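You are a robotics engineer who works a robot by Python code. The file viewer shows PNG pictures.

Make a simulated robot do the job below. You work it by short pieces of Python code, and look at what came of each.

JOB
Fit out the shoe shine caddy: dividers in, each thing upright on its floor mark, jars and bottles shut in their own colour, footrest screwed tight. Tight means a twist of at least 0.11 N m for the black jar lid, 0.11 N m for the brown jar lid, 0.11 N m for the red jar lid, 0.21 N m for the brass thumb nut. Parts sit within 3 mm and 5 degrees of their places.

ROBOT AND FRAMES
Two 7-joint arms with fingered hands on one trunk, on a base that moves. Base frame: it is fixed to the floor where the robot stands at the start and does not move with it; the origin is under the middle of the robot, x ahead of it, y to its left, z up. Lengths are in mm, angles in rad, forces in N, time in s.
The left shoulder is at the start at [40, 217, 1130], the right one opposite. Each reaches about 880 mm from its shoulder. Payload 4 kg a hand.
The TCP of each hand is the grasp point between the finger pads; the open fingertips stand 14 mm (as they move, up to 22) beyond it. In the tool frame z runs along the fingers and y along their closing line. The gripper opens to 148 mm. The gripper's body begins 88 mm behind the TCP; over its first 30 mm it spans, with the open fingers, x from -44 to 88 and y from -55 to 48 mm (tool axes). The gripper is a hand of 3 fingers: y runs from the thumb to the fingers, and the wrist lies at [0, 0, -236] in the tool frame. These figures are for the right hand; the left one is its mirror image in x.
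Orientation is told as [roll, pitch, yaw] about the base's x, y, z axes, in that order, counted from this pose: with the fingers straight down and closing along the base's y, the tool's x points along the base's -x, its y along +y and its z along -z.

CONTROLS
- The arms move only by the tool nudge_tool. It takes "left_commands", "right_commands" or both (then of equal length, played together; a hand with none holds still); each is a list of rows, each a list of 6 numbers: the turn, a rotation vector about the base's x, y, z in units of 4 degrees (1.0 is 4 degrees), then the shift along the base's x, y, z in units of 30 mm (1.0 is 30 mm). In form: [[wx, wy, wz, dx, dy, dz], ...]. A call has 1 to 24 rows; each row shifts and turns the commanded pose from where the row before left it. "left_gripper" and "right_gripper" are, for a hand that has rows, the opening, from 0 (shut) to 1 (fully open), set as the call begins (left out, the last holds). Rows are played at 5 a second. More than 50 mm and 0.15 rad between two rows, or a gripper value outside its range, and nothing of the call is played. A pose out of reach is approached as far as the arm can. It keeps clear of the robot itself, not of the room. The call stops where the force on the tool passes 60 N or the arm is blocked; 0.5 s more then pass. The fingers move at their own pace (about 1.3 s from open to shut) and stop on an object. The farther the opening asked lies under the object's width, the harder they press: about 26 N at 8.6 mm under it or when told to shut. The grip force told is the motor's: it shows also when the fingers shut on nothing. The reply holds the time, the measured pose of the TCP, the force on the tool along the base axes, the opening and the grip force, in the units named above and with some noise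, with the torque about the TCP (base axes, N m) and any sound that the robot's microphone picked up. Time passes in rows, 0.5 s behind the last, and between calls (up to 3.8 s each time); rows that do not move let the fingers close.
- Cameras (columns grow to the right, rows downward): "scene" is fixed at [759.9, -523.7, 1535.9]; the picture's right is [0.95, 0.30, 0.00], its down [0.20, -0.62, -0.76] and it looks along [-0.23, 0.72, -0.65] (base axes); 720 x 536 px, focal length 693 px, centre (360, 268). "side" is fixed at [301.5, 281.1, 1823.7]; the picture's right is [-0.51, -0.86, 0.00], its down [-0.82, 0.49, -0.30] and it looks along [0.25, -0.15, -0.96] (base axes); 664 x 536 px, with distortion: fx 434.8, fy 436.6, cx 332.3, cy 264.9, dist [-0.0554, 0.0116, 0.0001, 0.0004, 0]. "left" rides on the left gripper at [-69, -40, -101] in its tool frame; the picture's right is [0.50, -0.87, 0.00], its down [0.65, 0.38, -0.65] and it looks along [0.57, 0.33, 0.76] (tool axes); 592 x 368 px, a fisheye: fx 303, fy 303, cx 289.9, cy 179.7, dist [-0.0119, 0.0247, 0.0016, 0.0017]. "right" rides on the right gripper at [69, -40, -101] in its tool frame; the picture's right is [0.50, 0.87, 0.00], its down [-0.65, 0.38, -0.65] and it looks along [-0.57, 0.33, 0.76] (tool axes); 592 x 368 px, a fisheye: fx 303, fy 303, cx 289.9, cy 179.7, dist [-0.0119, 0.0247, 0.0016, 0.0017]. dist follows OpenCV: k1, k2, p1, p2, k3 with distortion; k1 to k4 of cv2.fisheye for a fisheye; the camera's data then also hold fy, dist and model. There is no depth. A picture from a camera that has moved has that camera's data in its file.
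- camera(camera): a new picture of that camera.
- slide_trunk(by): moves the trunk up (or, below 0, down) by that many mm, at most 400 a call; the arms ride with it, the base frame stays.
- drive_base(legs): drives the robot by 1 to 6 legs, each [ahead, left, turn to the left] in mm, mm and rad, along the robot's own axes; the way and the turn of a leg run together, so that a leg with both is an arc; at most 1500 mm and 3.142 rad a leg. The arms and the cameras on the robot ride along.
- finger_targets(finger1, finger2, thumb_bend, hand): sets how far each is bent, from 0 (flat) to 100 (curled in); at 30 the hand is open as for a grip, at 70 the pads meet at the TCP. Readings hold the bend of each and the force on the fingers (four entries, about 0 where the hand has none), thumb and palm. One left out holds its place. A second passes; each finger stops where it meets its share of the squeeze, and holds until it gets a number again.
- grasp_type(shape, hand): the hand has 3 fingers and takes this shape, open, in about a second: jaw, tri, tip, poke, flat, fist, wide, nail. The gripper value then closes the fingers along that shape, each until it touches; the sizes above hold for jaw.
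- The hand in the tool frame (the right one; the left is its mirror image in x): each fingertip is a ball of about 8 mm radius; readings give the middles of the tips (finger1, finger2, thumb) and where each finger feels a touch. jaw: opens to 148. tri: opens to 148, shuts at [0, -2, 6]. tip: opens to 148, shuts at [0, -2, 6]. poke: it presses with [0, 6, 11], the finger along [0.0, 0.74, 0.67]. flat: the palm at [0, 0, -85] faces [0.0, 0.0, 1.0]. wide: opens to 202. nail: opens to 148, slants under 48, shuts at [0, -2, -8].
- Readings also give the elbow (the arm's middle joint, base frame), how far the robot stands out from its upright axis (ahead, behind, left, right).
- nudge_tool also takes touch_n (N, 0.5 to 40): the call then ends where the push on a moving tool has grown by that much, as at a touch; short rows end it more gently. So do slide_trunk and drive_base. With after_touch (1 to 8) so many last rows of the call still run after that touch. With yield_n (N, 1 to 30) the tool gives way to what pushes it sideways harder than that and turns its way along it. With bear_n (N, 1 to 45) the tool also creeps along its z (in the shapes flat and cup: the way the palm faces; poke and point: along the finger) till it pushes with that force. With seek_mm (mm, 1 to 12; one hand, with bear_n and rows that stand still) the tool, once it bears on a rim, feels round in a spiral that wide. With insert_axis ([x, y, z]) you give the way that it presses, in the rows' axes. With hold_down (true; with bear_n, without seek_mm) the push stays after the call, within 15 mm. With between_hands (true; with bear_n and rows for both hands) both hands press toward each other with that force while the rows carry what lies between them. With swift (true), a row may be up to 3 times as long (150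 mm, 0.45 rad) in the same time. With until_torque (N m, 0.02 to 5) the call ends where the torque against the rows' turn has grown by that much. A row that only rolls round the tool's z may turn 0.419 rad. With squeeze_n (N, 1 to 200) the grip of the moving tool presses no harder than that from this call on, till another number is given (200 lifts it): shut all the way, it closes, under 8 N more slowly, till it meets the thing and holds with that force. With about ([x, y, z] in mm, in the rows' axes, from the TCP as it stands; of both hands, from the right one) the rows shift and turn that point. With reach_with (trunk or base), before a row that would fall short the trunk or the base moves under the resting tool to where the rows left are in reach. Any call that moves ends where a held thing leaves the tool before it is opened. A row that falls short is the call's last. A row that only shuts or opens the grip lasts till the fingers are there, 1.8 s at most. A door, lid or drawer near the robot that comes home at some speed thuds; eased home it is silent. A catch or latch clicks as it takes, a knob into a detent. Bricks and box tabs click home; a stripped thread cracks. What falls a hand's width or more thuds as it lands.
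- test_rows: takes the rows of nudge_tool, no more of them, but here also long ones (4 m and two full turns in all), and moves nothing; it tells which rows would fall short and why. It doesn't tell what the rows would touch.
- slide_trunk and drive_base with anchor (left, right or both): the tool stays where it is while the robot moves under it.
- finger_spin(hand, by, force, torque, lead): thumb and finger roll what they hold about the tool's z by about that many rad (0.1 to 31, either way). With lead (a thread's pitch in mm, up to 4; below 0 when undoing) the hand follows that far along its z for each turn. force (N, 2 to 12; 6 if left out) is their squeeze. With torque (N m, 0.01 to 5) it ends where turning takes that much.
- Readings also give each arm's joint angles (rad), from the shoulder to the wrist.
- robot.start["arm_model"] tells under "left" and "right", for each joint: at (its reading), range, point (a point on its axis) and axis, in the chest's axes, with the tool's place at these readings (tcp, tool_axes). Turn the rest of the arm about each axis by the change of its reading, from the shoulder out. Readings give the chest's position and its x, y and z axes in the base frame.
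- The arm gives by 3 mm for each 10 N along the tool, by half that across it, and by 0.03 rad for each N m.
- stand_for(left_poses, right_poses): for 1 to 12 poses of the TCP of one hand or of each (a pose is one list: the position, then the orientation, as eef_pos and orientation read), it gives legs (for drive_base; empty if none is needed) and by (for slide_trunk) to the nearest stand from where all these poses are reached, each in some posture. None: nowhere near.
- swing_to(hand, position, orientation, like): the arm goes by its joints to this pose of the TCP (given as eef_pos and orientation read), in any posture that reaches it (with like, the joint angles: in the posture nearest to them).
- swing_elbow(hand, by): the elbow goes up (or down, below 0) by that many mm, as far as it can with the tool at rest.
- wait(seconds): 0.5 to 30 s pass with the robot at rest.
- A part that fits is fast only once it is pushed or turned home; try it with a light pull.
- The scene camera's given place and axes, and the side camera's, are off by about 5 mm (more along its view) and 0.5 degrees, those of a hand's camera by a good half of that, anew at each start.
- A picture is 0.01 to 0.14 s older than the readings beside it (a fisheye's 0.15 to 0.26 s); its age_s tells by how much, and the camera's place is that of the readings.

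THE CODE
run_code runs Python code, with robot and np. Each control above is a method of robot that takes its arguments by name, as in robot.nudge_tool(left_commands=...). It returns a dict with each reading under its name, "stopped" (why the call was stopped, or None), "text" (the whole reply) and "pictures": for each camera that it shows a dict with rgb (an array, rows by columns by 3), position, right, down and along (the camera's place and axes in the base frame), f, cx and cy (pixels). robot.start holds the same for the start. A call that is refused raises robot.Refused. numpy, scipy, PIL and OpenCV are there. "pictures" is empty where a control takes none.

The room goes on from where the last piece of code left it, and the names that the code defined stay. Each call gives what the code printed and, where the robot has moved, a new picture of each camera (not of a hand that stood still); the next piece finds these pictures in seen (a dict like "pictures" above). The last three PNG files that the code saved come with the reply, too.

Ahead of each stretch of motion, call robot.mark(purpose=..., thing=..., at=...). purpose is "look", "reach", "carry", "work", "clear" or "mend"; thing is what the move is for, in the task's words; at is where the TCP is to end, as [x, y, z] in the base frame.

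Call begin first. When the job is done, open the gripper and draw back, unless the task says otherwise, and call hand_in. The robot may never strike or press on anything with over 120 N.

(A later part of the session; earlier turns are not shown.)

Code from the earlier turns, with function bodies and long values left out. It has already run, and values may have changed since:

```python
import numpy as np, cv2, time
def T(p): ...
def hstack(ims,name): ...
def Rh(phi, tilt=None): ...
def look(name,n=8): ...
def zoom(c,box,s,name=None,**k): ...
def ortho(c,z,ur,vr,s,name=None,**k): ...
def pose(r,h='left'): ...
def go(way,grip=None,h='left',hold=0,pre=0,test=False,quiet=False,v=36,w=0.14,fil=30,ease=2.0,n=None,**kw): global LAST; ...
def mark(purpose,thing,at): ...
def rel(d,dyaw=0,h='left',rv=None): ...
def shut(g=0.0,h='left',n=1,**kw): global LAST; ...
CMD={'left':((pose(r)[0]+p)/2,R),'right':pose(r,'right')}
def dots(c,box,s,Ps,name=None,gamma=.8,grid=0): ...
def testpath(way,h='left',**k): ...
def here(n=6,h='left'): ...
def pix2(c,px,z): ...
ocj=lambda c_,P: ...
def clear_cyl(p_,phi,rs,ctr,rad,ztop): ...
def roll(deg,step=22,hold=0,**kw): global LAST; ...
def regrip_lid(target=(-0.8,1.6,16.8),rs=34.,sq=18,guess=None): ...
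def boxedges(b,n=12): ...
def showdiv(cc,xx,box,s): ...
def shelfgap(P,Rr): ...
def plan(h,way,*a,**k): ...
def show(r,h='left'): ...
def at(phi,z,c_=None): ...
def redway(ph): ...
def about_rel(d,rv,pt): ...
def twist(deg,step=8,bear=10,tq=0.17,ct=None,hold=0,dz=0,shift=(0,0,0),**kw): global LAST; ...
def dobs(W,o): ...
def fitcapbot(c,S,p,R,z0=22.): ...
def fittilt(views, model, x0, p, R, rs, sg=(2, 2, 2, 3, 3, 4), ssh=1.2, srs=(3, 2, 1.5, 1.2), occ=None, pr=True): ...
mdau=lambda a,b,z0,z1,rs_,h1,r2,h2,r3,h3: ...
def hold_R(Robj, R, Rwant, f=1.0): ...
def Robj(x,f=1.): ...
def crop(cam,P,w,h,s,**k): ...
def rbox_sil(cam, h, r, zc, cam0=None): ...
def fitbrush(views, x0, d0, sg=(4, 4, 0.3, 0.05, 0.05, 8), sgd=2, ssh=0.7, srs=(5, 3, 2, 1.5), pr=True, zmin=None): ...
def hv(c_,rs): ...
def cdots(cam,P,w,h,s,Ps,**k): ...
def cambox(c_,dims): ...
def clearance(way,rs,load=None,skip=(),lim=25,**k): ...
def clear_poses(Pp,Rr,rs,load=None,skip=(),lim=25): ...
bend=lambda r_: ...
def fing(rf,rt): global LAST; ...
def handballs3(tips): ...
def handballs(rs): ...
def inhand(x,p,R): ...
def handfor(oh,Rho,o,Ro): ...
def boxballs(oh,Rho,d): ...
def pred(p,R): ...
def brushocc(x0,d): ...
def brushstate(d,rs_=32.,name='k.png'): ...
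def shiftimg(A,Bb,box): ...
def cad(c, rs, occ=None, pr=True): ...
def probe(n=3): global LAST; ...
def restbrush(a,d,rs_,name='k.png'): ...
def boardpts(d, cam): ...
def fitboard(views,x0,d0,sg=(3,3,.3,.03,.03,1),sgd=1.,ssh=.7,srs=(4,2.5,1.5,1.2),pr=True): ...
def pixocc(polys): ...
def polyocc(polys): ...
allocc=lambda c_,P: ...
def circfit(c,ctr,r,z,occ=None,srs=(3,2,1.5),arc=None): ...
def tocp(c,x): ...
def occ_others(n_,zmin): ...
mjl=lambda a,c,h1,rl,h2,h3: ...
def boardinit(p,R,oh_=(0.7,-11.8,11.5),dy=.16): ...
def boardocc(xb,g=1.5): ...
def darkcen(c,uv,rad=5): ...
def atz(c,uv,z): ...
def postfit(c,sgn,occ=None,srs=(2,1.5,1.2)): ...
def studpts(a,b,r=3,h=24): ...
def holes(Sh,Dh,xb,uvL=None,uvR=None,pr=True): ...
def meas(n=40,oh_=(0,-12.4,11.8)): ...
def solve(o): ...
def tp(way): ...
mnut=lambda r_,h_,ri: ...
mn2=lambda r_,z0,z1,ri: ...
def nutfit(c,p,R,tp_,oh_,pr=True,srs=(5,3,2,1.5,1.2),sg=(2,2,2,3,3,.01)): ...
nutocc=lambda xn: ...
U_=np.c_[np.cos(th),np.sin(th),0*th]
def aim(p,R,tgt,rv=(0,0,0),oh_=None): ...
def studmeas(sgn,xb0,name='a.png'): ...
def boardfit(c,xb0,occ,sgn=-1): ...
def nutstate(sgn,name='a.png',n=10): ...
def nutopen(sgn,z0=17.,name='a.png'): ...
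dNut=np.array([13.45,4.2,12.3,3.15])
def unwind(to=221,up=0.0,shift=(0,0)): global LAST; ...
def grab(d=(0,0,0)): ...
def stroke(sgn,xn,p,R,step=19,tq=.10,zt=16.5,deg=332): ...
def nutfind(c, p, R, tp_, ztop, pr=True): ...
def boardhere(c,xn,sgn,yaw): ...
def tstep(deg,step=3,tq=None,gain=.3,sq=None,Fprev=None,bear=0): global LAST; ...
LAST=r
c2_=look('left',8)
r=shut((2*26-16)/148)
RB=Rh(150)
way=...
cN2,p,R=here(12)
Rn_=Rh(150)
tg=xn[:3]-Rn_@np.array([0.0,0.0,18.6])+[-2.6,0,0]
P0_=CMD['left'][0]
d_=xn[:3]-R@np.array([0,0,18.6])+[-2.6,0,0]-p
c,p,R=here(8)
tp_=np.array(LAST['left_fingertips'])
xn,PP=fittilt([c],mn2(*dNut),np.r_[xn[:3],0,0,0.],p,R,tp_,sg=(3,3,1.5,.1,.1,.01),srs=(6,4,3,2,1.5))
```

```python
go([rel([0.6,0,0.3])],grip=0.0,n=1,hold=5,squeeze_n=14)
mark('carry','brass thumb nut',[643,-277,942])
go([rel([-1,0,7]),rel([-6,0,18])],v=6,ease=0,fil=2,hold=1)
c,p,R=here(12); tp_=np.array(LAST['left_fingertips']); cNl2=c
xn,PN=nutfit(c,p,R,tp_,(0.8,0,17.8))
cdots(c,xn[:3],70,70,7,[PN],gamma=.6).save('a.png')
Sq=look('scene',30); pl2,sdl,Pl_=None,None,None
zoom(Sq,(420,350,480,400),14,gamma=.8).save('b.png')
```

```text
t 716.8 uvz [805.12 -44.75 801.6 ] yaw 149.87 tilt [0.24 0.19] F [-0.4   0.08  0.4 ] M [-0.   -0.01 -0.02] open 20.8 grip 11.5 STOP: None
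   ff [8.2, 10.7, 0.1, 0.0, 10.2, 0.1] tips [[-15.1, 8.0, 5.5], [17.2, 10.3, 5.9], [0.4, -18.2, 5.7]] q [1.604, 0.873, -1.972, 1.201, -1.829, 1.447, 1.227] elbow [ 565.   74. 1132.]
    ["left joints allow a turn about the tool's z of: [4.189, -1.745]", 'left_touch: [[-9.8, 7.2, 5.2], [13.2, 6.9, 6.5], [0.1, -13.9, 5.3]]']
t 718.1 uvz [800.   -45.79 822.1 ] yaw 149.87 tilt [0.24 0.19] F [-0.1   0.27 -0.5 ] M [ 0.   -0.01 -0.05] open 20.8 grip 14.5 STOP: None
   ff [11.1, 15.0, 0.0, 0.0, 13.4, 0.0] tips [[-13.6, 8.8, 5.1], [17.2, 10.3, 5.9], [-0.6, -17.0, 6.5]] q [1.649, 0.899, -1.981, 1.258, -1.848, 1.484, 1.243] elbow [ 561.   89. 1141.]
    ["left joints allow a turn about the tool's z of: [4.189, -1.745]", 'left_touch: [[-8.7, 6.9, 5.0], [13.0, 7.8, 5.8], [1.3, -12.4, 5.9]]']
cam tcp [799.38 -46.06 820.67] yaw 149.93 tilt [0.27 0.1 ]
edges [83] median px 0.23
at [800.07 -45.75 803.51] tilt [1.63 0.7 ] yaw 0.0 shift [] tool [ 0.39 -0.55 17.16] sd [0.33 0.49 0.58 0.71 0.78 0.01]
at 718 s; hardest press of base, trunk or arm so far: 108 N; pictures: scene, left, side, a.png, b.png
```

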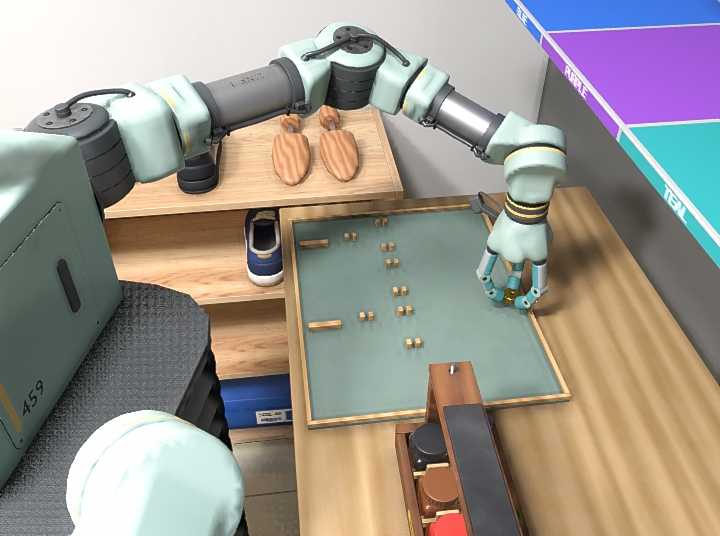

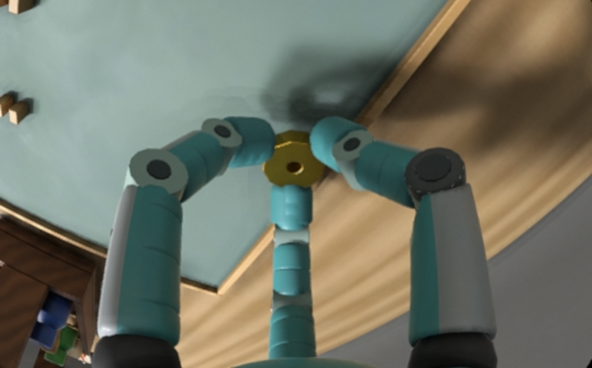

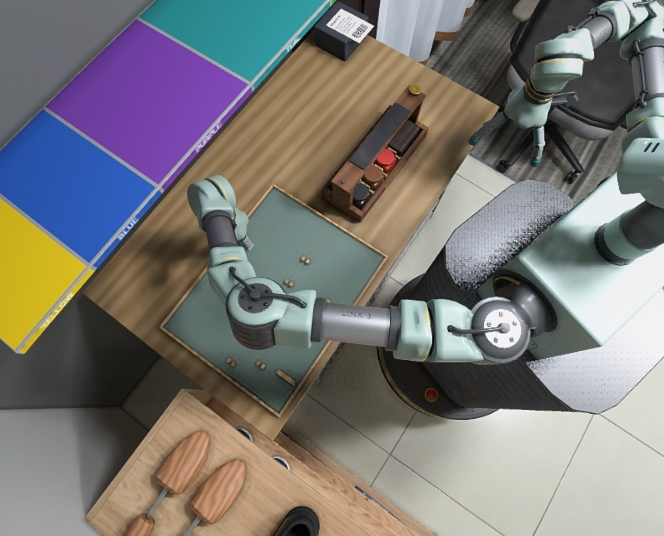

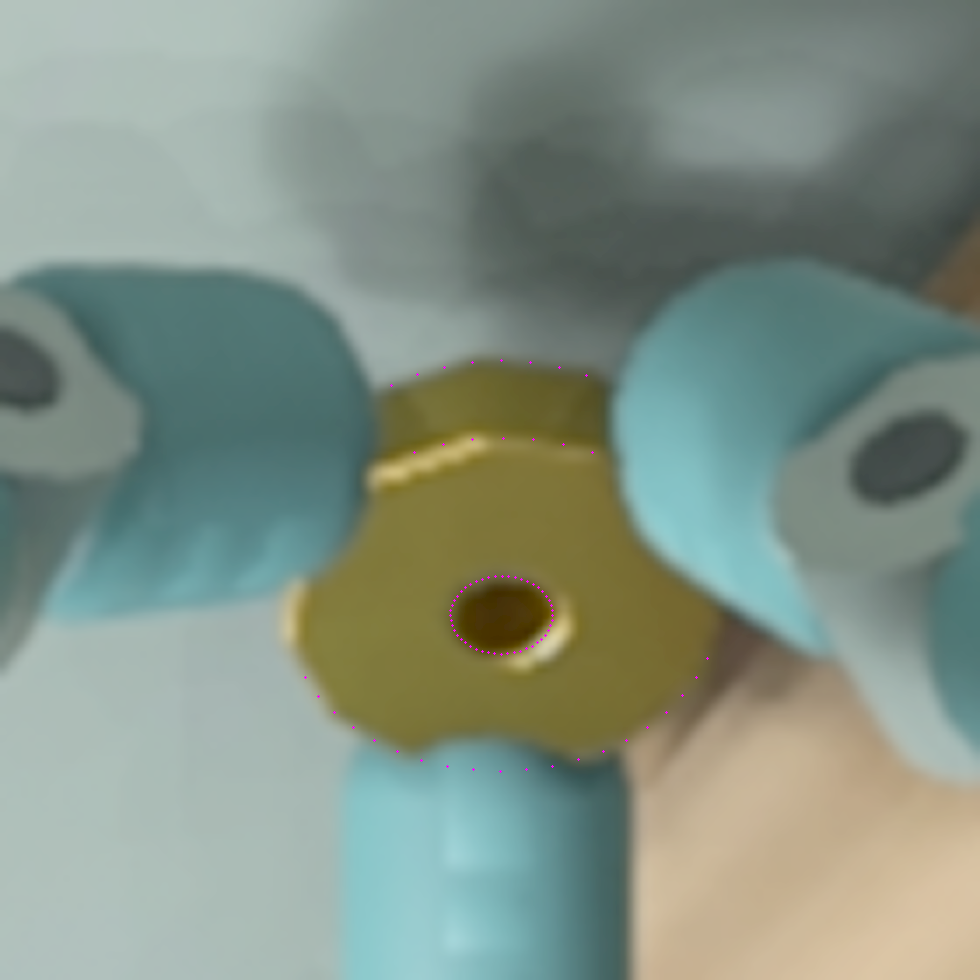

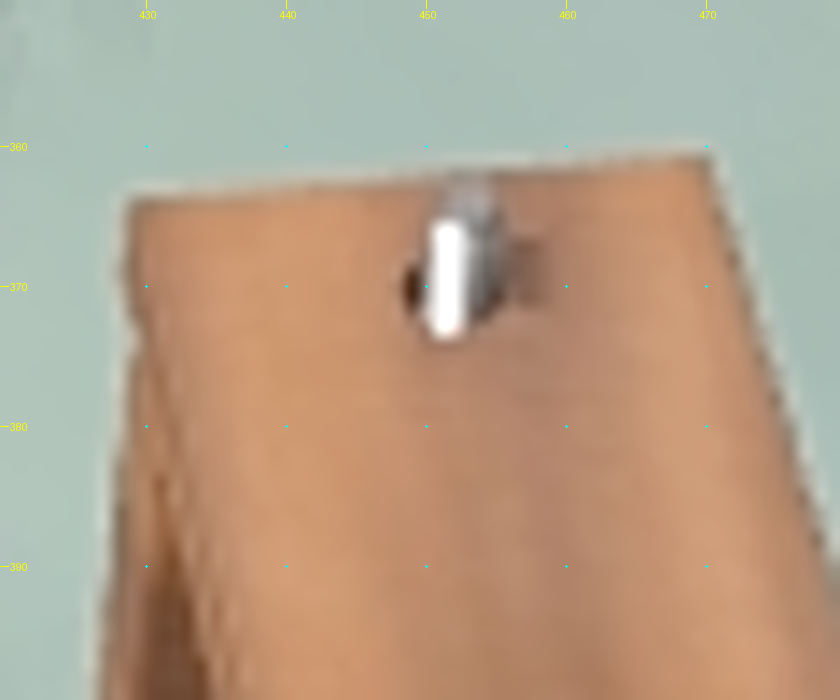

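```python
ohN=np.array([0.5,-0.45,17.3])
CMD['left']=((p+pose(LAST)[0])/2,R)
def wayto(ph): return [(np.array([760,-90,858.]),Rh(160)),(np.array([700,-185,945.]),Rh(190)),(np.array([668,-235,978.]),Rh(ph-12)),(np.array([643,-276,974.]),Rh(ph))]
for ph in (245,235,225):
    tp(wayto(ph)+[(np.array([643,-276,940.]),Rh(ph)),(np.array([643,-276,940.]),Rh(ph-120)),(np.array([643,-276,940.]),Rh(ph-240)),(np.array([643,-276,940.]),Rh(ph-335))])
clearance(wayto(230),[19,19,19],lim=40,fil=35)
```

```text
18 ['every row is in reach', 'left fingertips at the last pose, as now bent (base frame): [[713.0, 13.0, 935.0], [700.0, 41.0, 934.0], [683.0, 15.0, 934.0]]']
17 ['every row is in reach', 'left fingertips at the last pose, as now bent (base frame): [[711.0, 11.0, 935.0], [704.0, 41.0, 934.0], [682.0, 18.0, 934.0]]']
17 ['every row is in reach', 'left fingertips at the last pose, as now bent (base frame): [[709.0, 9.0, 935.0], [707.0, 40.0, 934.0], [681.0, 21.0, 934.0]]']
shelf 85 {'studL': (24.3, [649.0, -266.0, 975.0])}
at 718 s; hardest press of base, trunk or arm so far: 108 N; pictures: scene, side
```

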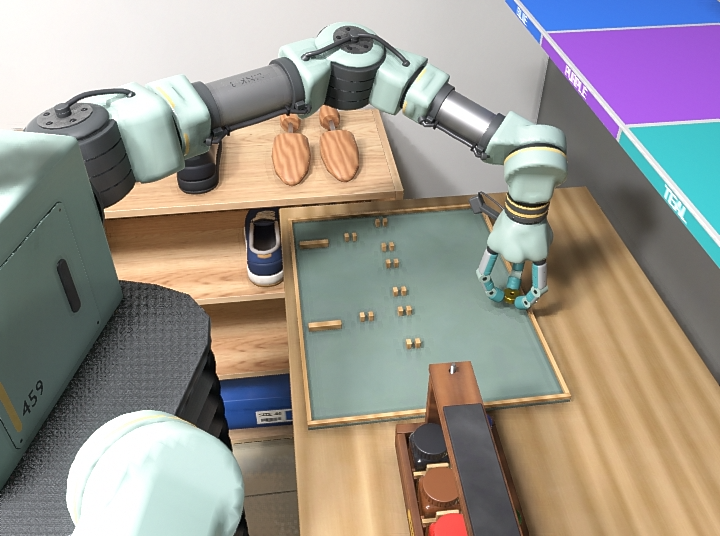

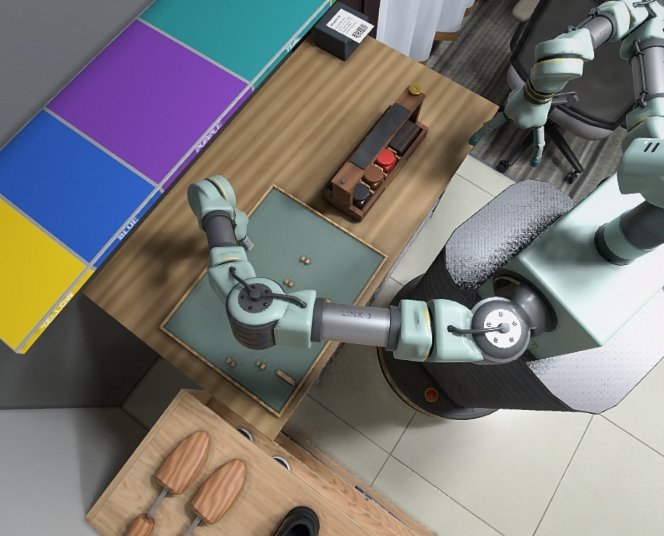

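```python
go(wayto(222),fil=35,hold=6)
cS2,p,R=here(16); tp_=np.array(LAST['left_fingertips']); nb=p+R@ohN
ho_=hv(cS2,tp_)[1]; no_=nutocc(nb)
xb,PF=boardfit(cS2,np.r_[639.5,-428.3,912,0.,0,-1.5],lambda c_,P:ho_(c_,P)|no_(c_,P),1); hL=xb[:3]+Robj(xb)@[0,152.35,9.3]; print(xb[:6],'hole',hL,'nut',nb)
xn,PN=nutfit(cS2,p,R,tp_,ohN,sg=(2,2,.3,1,1,.01),srs=(3,2,1.5))
dots(cS2,(170,30,370,200),7,[PF,np.vstack([hL+3*U_,hL+2.2*U_+[0,0,12.6]]),PN],gamma=.6).save('a.png')
```

```text
t 722.6 uvz [ 640.84 -275.44  973.  ] yaw -138.22 tilt [-0.1 -0.4] F [ 0.36 -0.17 -0.1 ] M [ 0.01  0.02 -0.02] open 20.7 grip 13.9 STOP: None
   ff [10.5, 15.4, 0.0, 0.0, 12.9, 0.0] tips [[-15.2, 9.5, 4.0], [17.2, 10.3, 5.9], [-0.6, -17.0, 6.5]] q [1.587, 0.637, -1.337, 1.855, -2.299, 2.248, 3.025] elbow [ 597.   -3. 1149.]
    ["left joints allow a turn about the tool's z of: [6.109, -0.349]", 'left_touch: [[-10.3, 7.8, 5.3], [12.7, 7.5, 6.2], [1.0, -12.5, 5.3]]']
cam tcp [ 644.24 -273.74  974.19] yaw -138.26 tilt [-0.17 -0.29]
[ 638.63 -427.97  913.09   -0.     -0.09   -1.83] hole [ 643.47 -275.69  922.39] nut [ 644.26 -273.16  956.88]
edges [78] median px 0.30
at [ 644.21 -273.33  956.88] tilt [-1.17  0.84] yaw 0.0 shift [] tool [ 0.36 -0.35 17.31] sd [0.28 0.14 0.28 0.66 0.47 0.01]
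at 723 s; hardest press of base, trunk or arm so far: 108 N; pictures: scene, left, side, a.png
```

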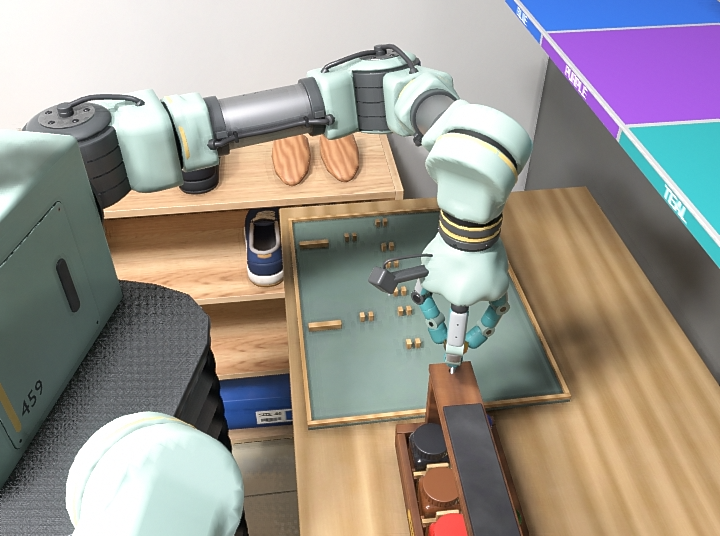

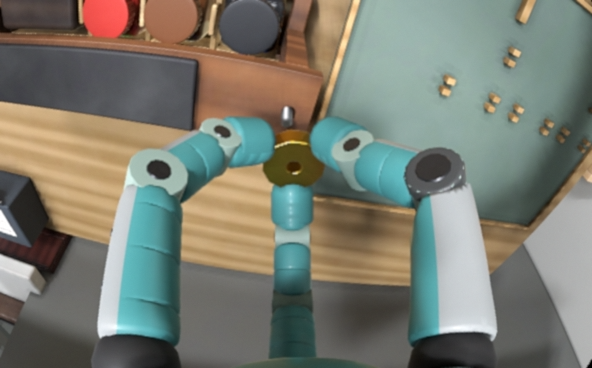

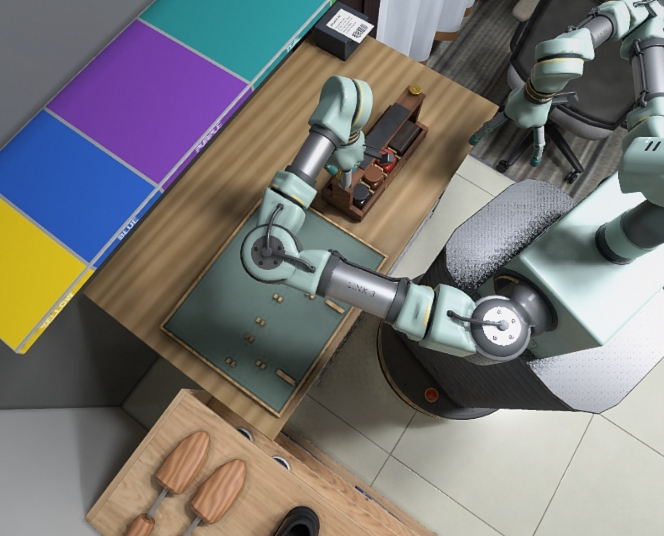

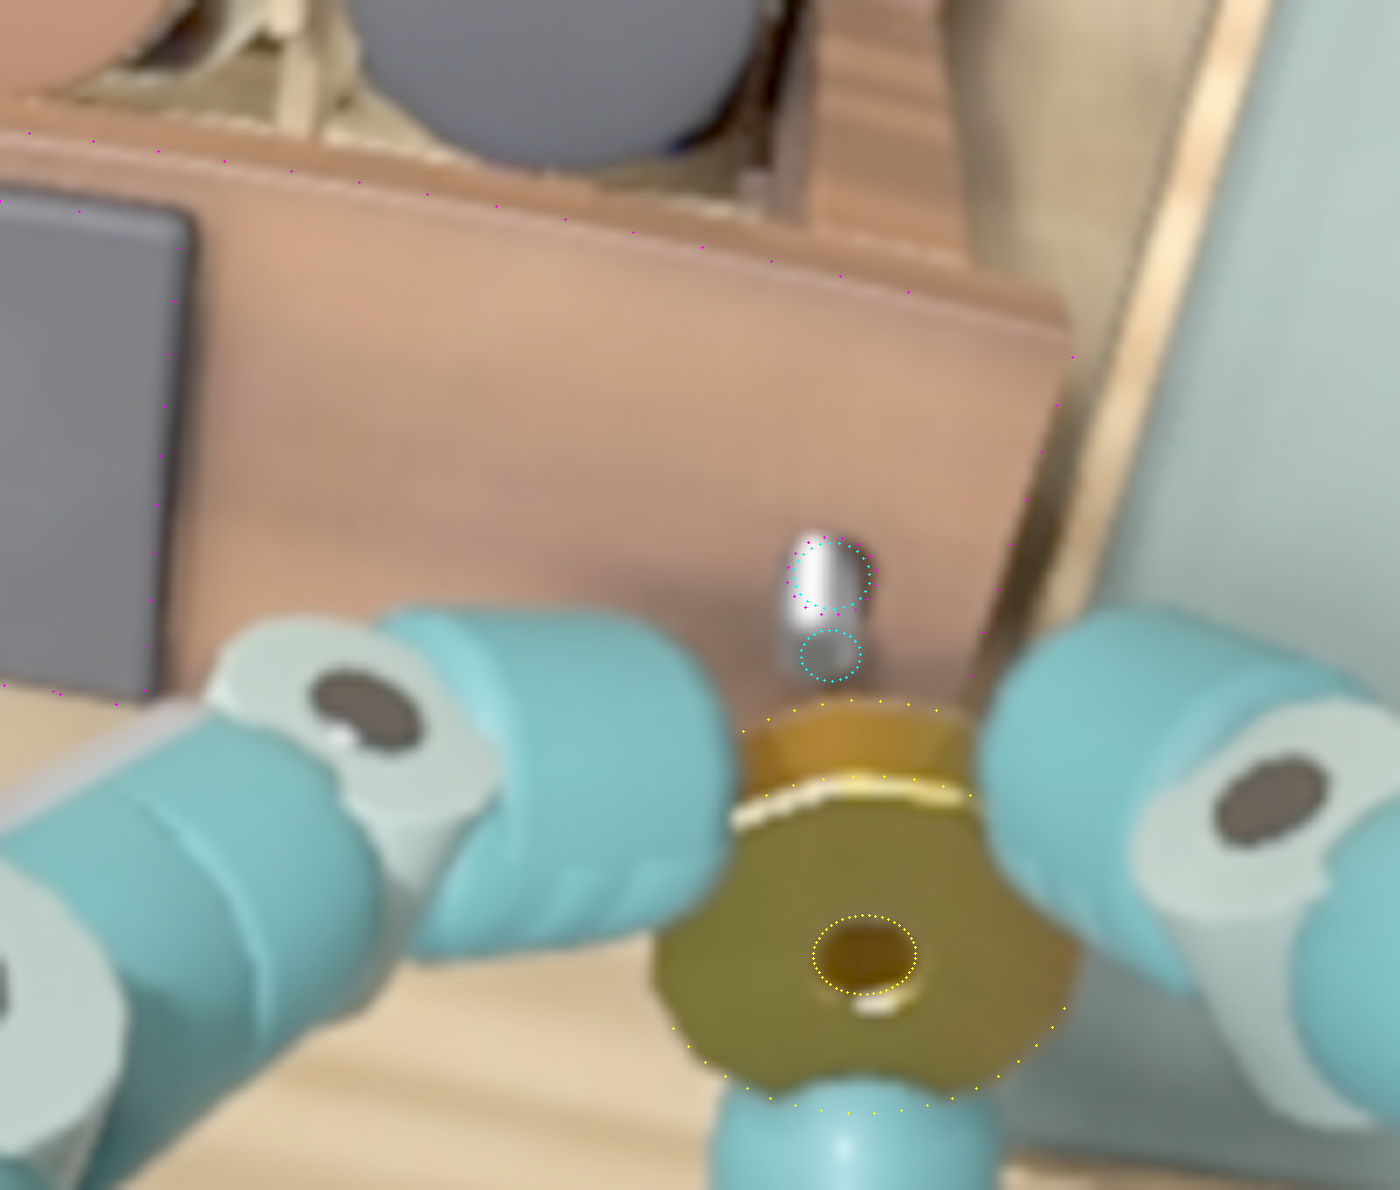

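```python
SOFF=np.array([0.1,-0.5,0])
go([aim(p,R,hL+SOFF+[0,0,12.6+3],(0.4,-0.5,0))],v=6,ease=1,hold=6)
c,p,R=here(16); tp_=np.array(LAST['left_fingertips']); nb=p+R@ohN
ho_=hv(c,tp_)[1]; no_=nutocc(nb)
xb2,PF=boardfit(c,xb[:6],lambda c_,P:ho_(c_,P)|no_(c_,P),1); h2=xb2[:3]+Robj(xb2)@[0,152.35,9.3]; print(xb2[:6],'nut - stud',nb-h2-SOFF-[0,0,12.6])
xn,PN=nutfit(c,p,R,tp_,ohN,sg=(2,2,.3,1,1,.01),srs=(3,2,1.5))
dots(c,(170,50,370,200),7,[PF,np.vstack([h2+SOFF+3*U_]),PN],gamma=.6).save('a.png')
```

```text
move [ -0.83  -3.15 -18.9 ]
t 725.4 uvz [ 641.34 -279.09  954.8 ] yaw -138.22 tilt [ 0.32 -0.02] F [ 0.59 -0.39 -0.2 ] M [-0.01  0.03  0.01] open 20.8 grip 14.0 STOP: None
   ff [10.2, 15.4, 0.0, 0.1, 13.1, 0.0] tips [[-15.2, 9.5, 4.0], [17.2, 10.3, 5.9], [-0.6, -17.0, 6.5]] q [1.52, 0.625, -1.314, 1.873, -2.367, 2.26, 3.03] elbow [ 602.   -6. 1125.]
    ["left joints allow a turn about the tool's z of: [6.283, -0.349]", 'left_touch: [[-10.1, 8.2, 4.9], [13.1, 7.4, 5.4], [1.6, -11.7, 6.3]]']
cam tcp [ 642.28 -278.73  953.4 ] yaw -138.25 tilt [0.21 0.05]
[ 638.55 -429.74  912.25   -0.04   -0.17   -1.77] nut - stud [-0.9  -0.1   2.05]
edges [79] median px 0.36
at [ 642.48 -278.42  936.04] tilt [-0.33  0.2 ] yaw 0.0 shift [] tool [ 0.31 -0.13 17.36] sd [0.28 0.14 0.28 0.71 0.49 0.01]
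at 725 s; hardest press of base, trunk or arm so far: 108 N; pictures: scene, left, side, a.png
```

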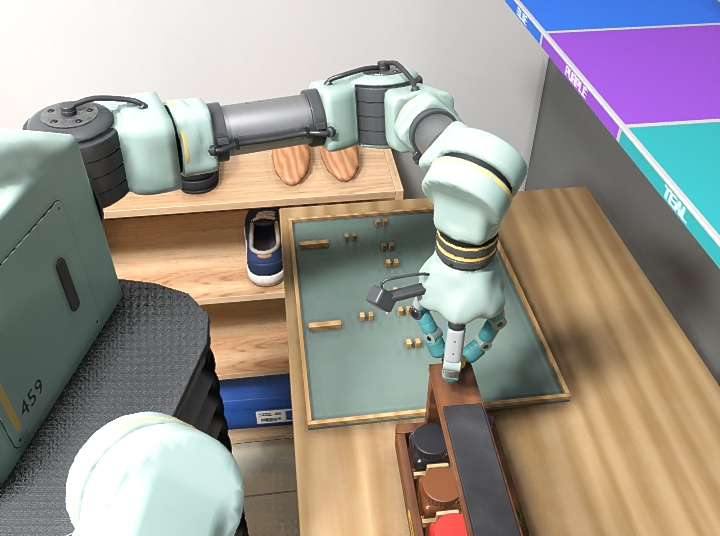

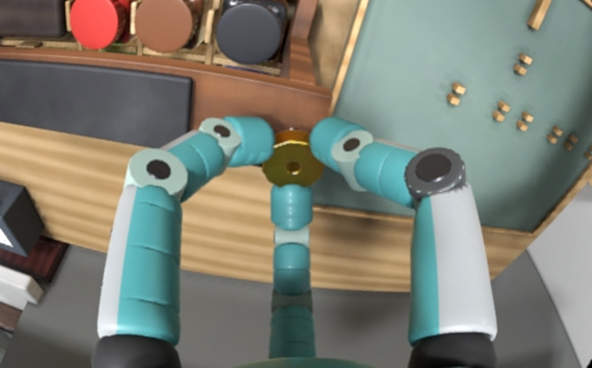

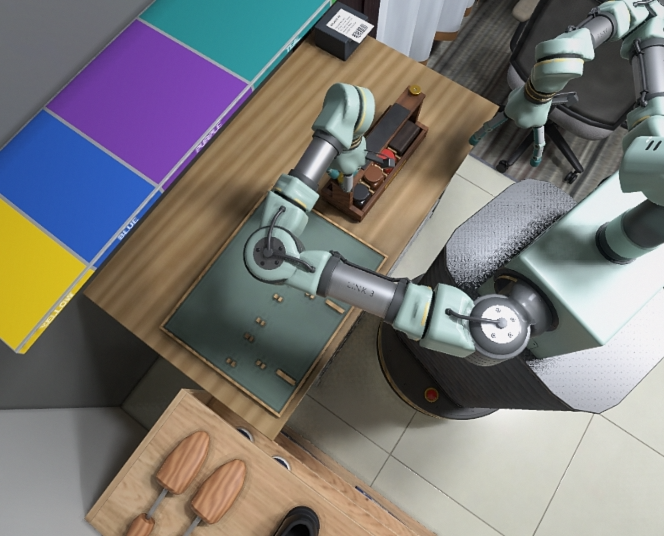

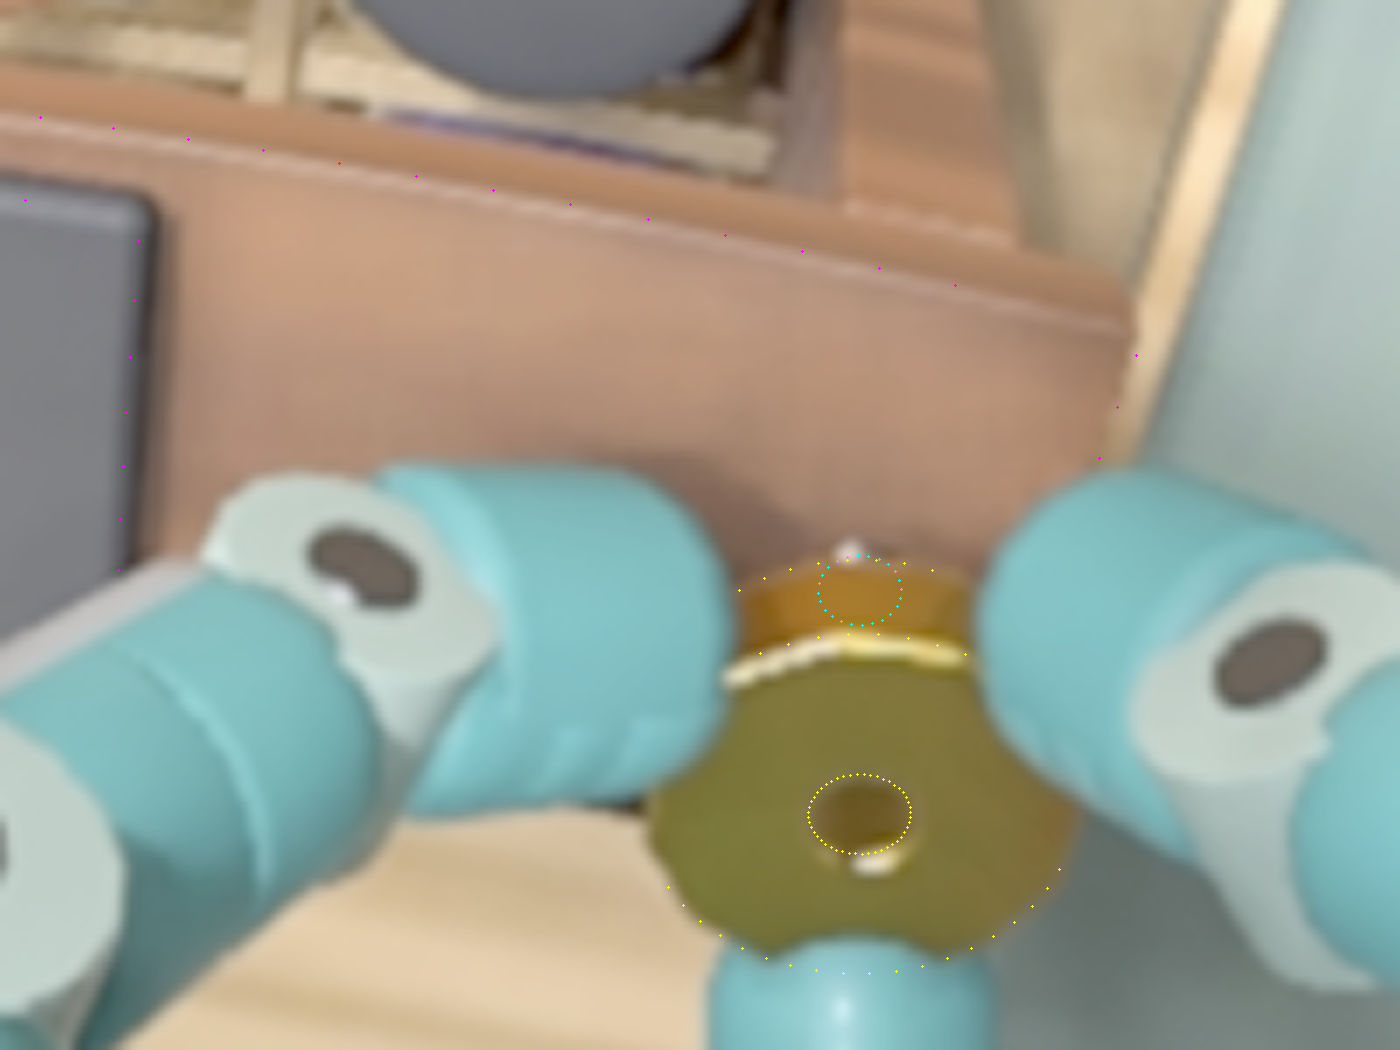

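```python
z0_=pose(LAST)[0][2]
go([rel([0.5,0.1,-1]),rel([0.5,0.1,-14])],v=1.6,ease=0,fil=0,touch_n=4.5)
print('sank',z0_-pose(LAST)[0][2])
mark('work','brass thumb nut',[642,-278,941])
lidt=np.array([0.9,0.4,10.])
r=twist(60,step=9,bear=5,tq=0.10)
c,p,R=here(10); zoom(c,(200,90,400,230),6,gamma=.6).save('a.png')
```

```text
t 727.7 uvz [ 641.14 -278.34  944.9 ] yaw -138.22 tilt [0.29 0.11] F [ 0.   -1.66  1.2 ] M [0.04 0.01 0.03] open 20.9 grip 14.3 STOP: stopped in row 9 (left hand): the force on the tool changed by as much as was asked; the commanded pose now lies on the row's line, as far along as the tool got
   ff [10.7, 16.4, 0.0, 0.0, 13.4, 0.1] tips [[-15.2, 9.5, 4.0], [17.2, 10.3, 5.9], [-0.6, -17.0, 6.5]] q [1.501, 0.625, -1.304, 1.873, -2.386, 2.267, 3.023] elbow [ 598.   -7. 1119.]
    ["left joints allow a turn about the tool's z of: [6.283, -0.349]", 'left_touch: [[-9.6, 7.4, 5.7], [12.8, 8.0, 6.2], [1.7, -12.2, 6.3]]']
sank 9.899999999999977
t 729.7 uvz [ 640.67 -276.02  944.  ] yaw 161.74 tilt [ 0.65 -0.4 ] F [0.68 1.45 5.1 ] M [ 0.01 -0.05  0.04] open 21.6 grip 14.1 STOP: None
   ff [10.1, 16.6, 0.0, 0.0, 14.9, 0.1] tips [[-15.2, 9.5, 4.0], [17.2, 10.3, 5.9], [-0.6, -17.0, 6.5]] q [1.609, 0.648, -1.461, 1.881, -2.218, 2.072, 2.089] elbow [ 598.   -2. 1148.]
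    ["left joints allow a turn about the tool's z of: [5.236, -1.396]", 'left_touch: [[-9.2, 8.1, 4.1], [12.7, 7.0, 6.5], [1.3, -12.9, 5.4]]']
cam tcp [ 643.02 -275.69  943.43] yaw 161.77 tilt [ 0.79 -0.27]
at 730 s; hardest press of base, trunk or arm so far: 108 N; pictures: scene, left, side, a.png
```

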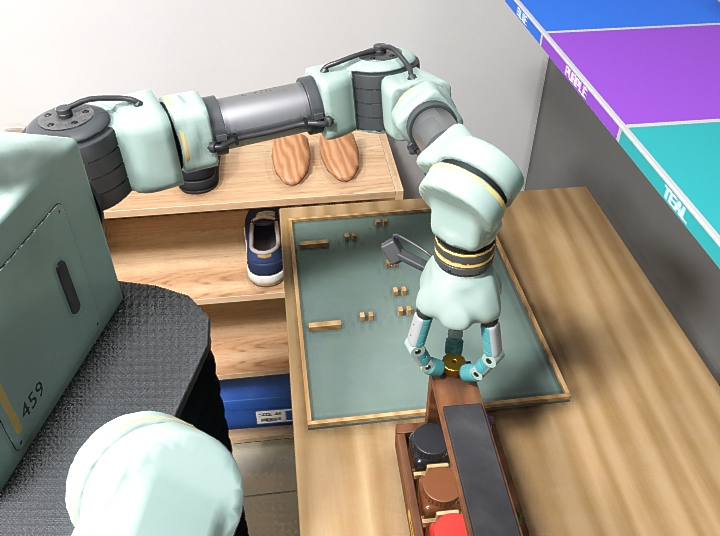

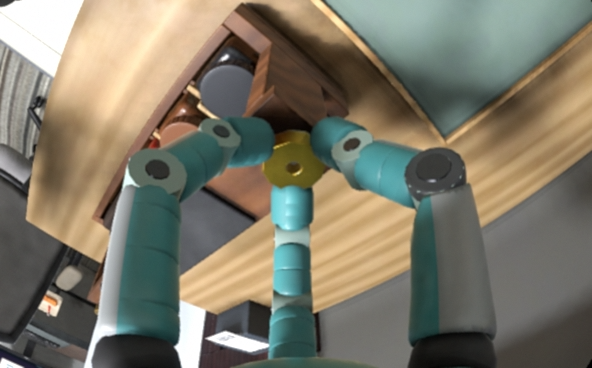

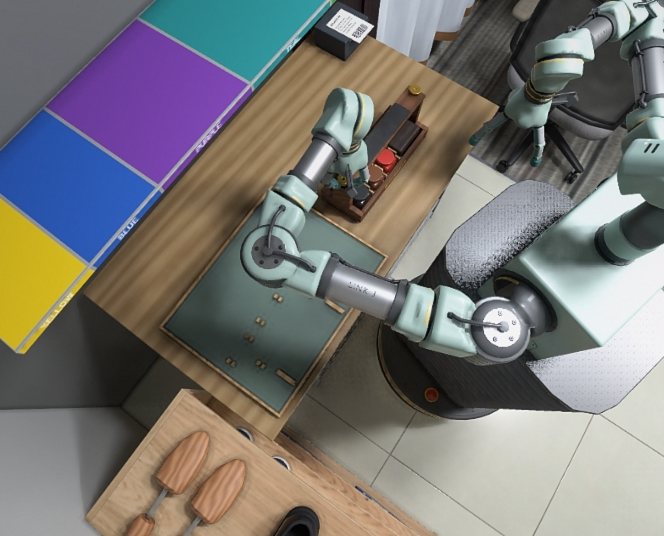

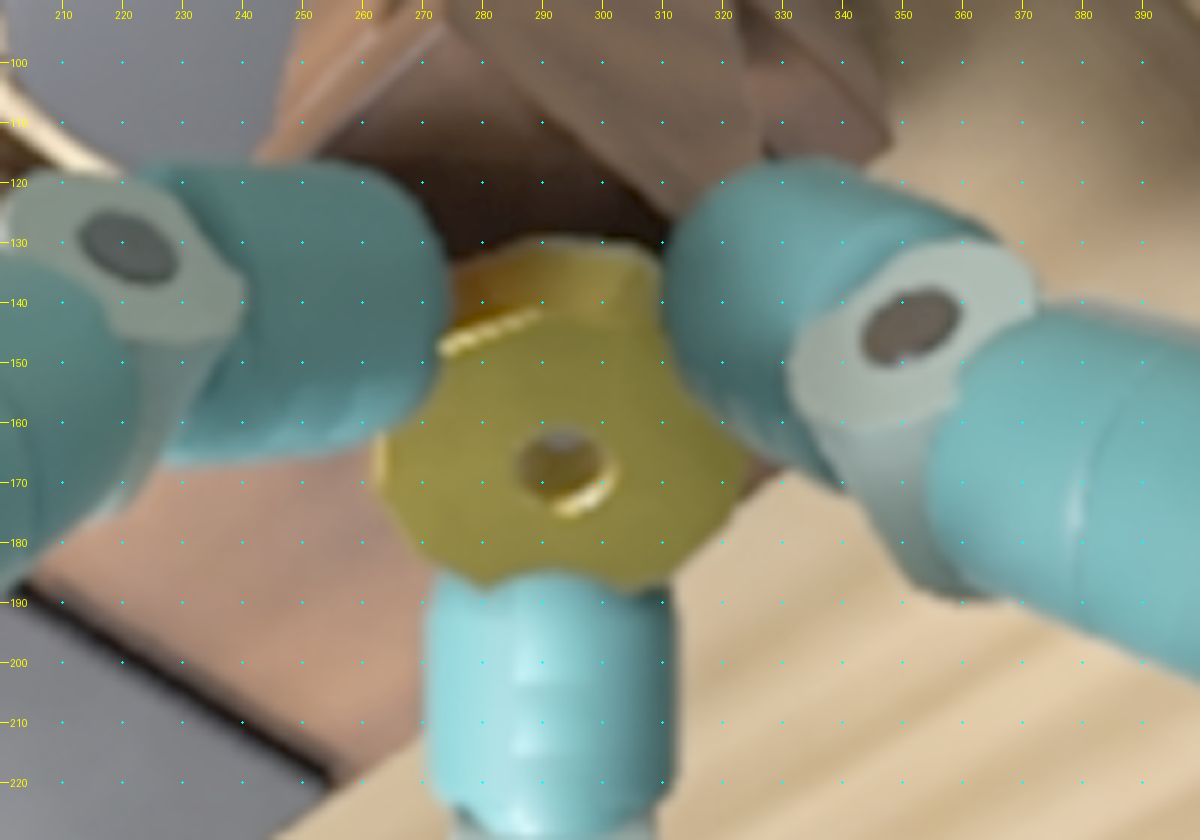

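```python
r=twist(286,step=13,bear=4,tq=0.10,shift=(.2,.4,0))
if not r['stopped']:
    unwind(226,up=2.5)
    c,p,R=here(12); tp_=np.array(LAST['left_fingertips']); xn,PN=nutfind(c,p,R,tp_,938.)
    cdots(c,xn[:3],130,90,5,[PN],gamma=.6).save('a.png')
```

```text
t 734.7 uvz [ 640.84 -280.63  943.9 ] yaw -124.12 tilt [0.65 0.46] F [ 0.23 -1.87  3.3 ] M [-0.    0.01  0.04] open 20.9 grip 14.1 STOP: None
   ff [11.2, 16.4, 0.0, 0.0, 13.0, 0.0] tips [[-15.2, 9.5, 4.0], [17.2, 10.3, 5.9], [-0.6, -17.0, 6.5]] q [1.957, 0.597, -1.958, 1.876, -1.798, 1.588, -2.717] elbow [ 583.  -11. 1242.]
    ["left joints allow a turn about the tool's z of: [0.175, -6.283]", 'left_touch: [[-9.5, 8.1, 6.4], [12.7, 8.1, 5.8], [1.3, -12.4, 5.8]]']
t 740.3 uvz [ 641.35 -279.31  944.1 ] yaw -133.86 tilt [0.31 0.49] F [ 1.   -0.69  0.5 ] M [-0.   -0.01 -0.02] open 33.3 grip 0.0 STOP: None
   ff [0.0, 0.0, 0.1, 0.0, 0.0, 0.0] tips [[-21.3, 13.2, 5.5], [20.8, 13.0, 5.6], [0.0, -24.7, 6.2]] q [1.436, 0.606, -1.222, 1.871, -2.505, 2.382, 3.019] elbow [ 600.  -12. 1100.]
    ["left joints allow a turn about the tool's z of: [6.283, -0.175]"]
cam tcp [ 642.08 -277.66  945.25] yaw -133.86 tilt [0.18 0.52]
blob [ 260  141   59   47 2165] nut [ 642.34 -277.9   927.55] in tool [-0.15  0.43 17.69]
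at 740 s; hardest press of base, trunk or arm so far: 108 N; pictures: scene, left, side, a.png
```

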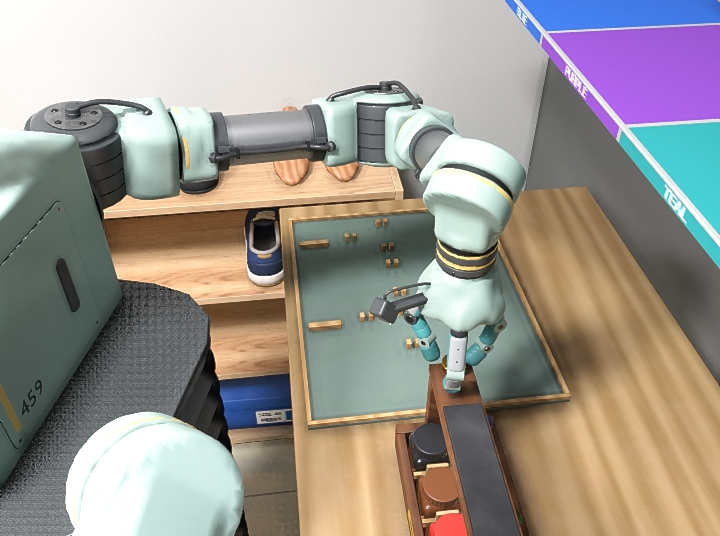

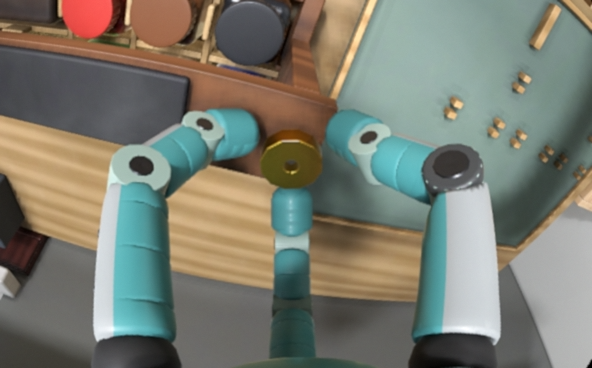

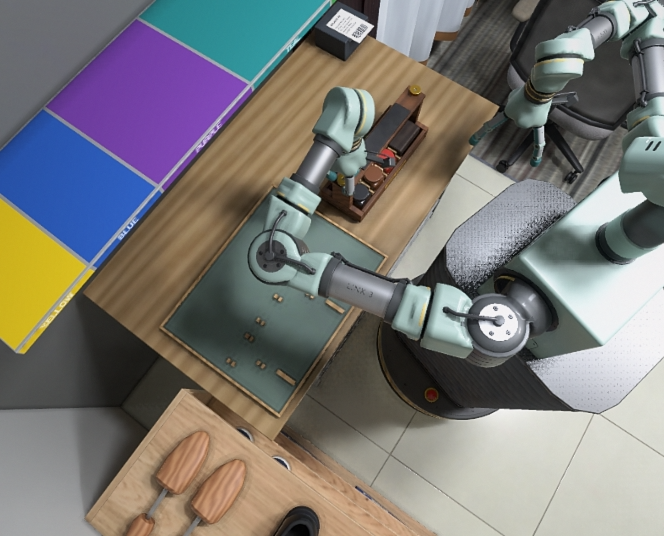

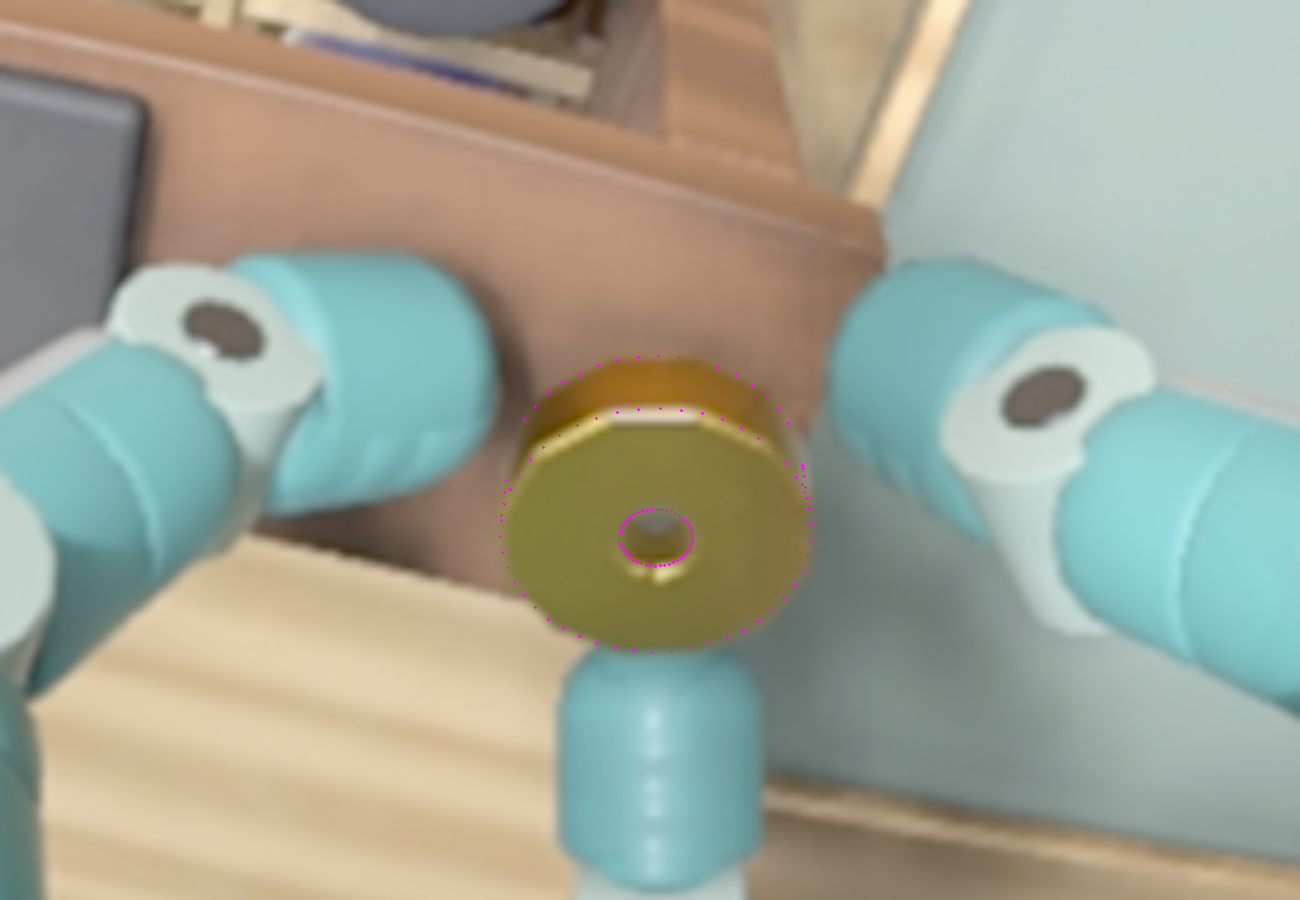

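```python
def stroke2(xn,p,R,ph,zt=17.5,deg=348,step=14.5,tq=.09):
    global LAST
    Rn_=Rh(ph); d_=xn[:3]-Rn_@np.array([0.7,0.0,zt])-p; print('adjust',d_)
    assert np.abs(d_).max()<4.5
    CMD['left']=(pose(LAST)[0],R)
    big=np.hypot(*d_[:2])>1.8 or abs(d_[2])>1.5
    if big: go([(CMD['left'][0]+d_,Rn_)],n=1,quiet=True); r=shut(0.0,n=3,squeeze_n=12)
    else: r=go([(CMD['left'][0]+d_,Rn_)],n=1,grip=0.0,hold=4,squeeze_n=12)
    F=T(r['left_mean force']); assert np.hypot(*F[:2])<4,F
    sh=np.clip(.3*F[:2],-1,1)*(np.hypot(*F[:2])>1.2)
    return twist(deg,step=step,bear=0,tq=tq,shift=(0,0,0))
lidt=np.array([1.0,0.4,10.])
for it in range(2):
    r=stroke2(xn,p,R,226)
    if r['stopped'] or np.hypot(*T(r['left_ft_force'])[:2])>4.5: break
    unwind(226,up=0.0)
    c,p,R=here(12); tp_=np.array(LAST['left_fingertips']); xn,PN=nutfind(c,p,R,tp_,937.)
    cdots(c,xn[:3],130,90,5,[PN],gamma=.6).save('a.png')
```

```text
adjust [-0.22 -0.75 -0.2 ]
t 741.8 uvz [ 641.28 -280.17  943.2 ] yaw -133.92 tilt [ 0.12 -0.12] F [ 0.88 -0.96  0.2 ] M [0.01 0.   0.04] open 21.8 grip 11.4 STOP: None
   ff [10.5, 12.0, 0.0, 0.0, 10.0, 0.1] tips [[-14.7, 8.7, 4.8], [18.6, 10.0, 5.6], [0.0, -16.2, 5.0]] q [1.429, 0.606, -1.215, 1.874, -2.503, 2.377, 3.025] elbow [ 600.  -12. 1104.]
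    ["left joints allow a turn about the tool's z of: [6.283, -0.175]", 'left_touch: [[-9.0, 6.5, 4.8], [14.0, 9.1, 5.7], [1.9, -12.2, 4.9]]']
t 747.2 uvz [ 641.14 -279.99  942.7 ] yaw -122.40 tilt [0. 0.] F [-2.37 -0.11  0.  ] M [-0.01  0.    0.03] open 20.8 grip 12.1 STOP: None
   ff [9.4, 13.3, 0.0, 0.0, 11.0, 0.1] tips [[-13.7, 9.9, 6.6], [18.0, 11.3, 5.6], [0.0, -16.2, 5.0]] q [1.934, 0.607, -1.923, 1.869, -1.808, 1.618, -2.705] elbow [ 583.   -8. 1232.]
    ["left joints allow a turn about the tool's z of: [0.175, -6.283]", 'left_touch: [[-9.2, 8.4, 6.6], [15.0, 9.5, 5.6], [2.9, -12.0, 4.6]]']
t 752.7 uvz [ 642.73 -279.19  943.6 ] yaw -133.40 tilt [ 0.12 -0.04] F [-0.2   0.76  0.  ] M [0.01 0.02 0.01] open 34.3 grip 0.1 STOP: None
   ff [0.1, 0.0, 0.1, 0.1, 0.0, 0.0] tips [[-21.1, 12.0, 6.4], [21.1, 11.5, 6.5], [-0.3, -25.3, 5.6]] q [1.438, 0.609, -1.222, 1.873, -2.489, 2.365, 3.039] elbow [ 600.  -12. 1101.]
    ["left joints allow a turn about the tool's z of: [6.283, -0.175]"]
cam tcp [ 643.44 -278.59  943.48] yaw -133.44 tilt [ 0.23 -0.08]
blob [ 261  140   61   48 2169] nut [ 643.87 -278.39  925.24] in tool [ 0.41  0.09 18.24]
adjust [-0.06 -0.3  -0.74]
t 754.1 uvz [ 641.44 -279.36  943.4 ] yaw -134.03 tilt [0.12 0.12] F [-0.16  0.85  0.6 ] M [-0.    0.01  0.03] open 23.6 grip 11.9 STOP: None
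   ff [9.6, 10.6, 0.0, 0.1, 10.7, 0.0] tips [[-14.0, 8.3, 4.2], [18.3, 11.8, 5.8], [-0.1, -17.7, 6.2]] q [1.438, 0.609, -1.225, 1.874, -2.487, 2.363, 3.033] elbow [ 600.  -12. 1102.]
    ["left joints allow a turn about the tool's z of: [6.283, -0.175]", 'left_touch: [[-10.0, 6.1, 5.2], [14.0, 8.6, 5.6], [0.1, -12.7, 5.7]]']
t 760.2 uvz [ 640.98 -279.14  942.3 ] yaw -122.00 tilt [0.06 0.1 ] F [-1.98  0.26 -1.3 ] M [-0.01  0.04  0.01] open 22.9 grip 12.6 STOP: None
   ff [10.3, 10.1, 0.0, 0.0, 10.5, 0.1] tips [[-15.3, 8.8, 4.3], [18.4, 11.1, 5.9], [0.3, -18.0, 4.4]] q [1.937, 0.604, -1.93, 1.868, -1.808, 1.613, -2.697] elbow [ 583.   -8. 1238.]
    ["left joints allow a turn about the tool's z of: [0.175, -6.283]", 'left_touch: [[-11.3, 6.3, 5.9], [13.5, 9.6, 5.8], [-1.1, -12.9, 5.0]]']
t 766.5 uvz [ 643.07 -280.12  943.9 ] yaw -134.15 tilt [0.2  0.12] F [-0.25 -0.54 -0.5 ] M [-0.03 -0.03  0.01] open 34.4 grip 0.1 STOP: None
   ff [0.0, 0.0, 0.1, 0.1, 0.0, 0.0] tips [[-20.8, 11.8, 5.6], [21.3, 12.9, 6.3], [-0.1, -25.4, 5.6]] q [1.44, 0.604, -1.22, 1.868, -2.494, 2.374, 3.019] elbow [ 597.  -15. 1102.]
    ["left joints allow a turn about the tool's z of: [6.283, -0.175]"]
cam tcp [ 642.1  -280.23  943.73] yaw -134.16 tilt [0.16 0.02]
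blob [ 265  138   58   48 2106] nut [ 642.23 -278.5   924.14] in tool [ 1.29 -1.15 19.59]
at 767 s; hardest press of base, trunk or arm so far: 108 N; pictures: scene, side, a.png
```

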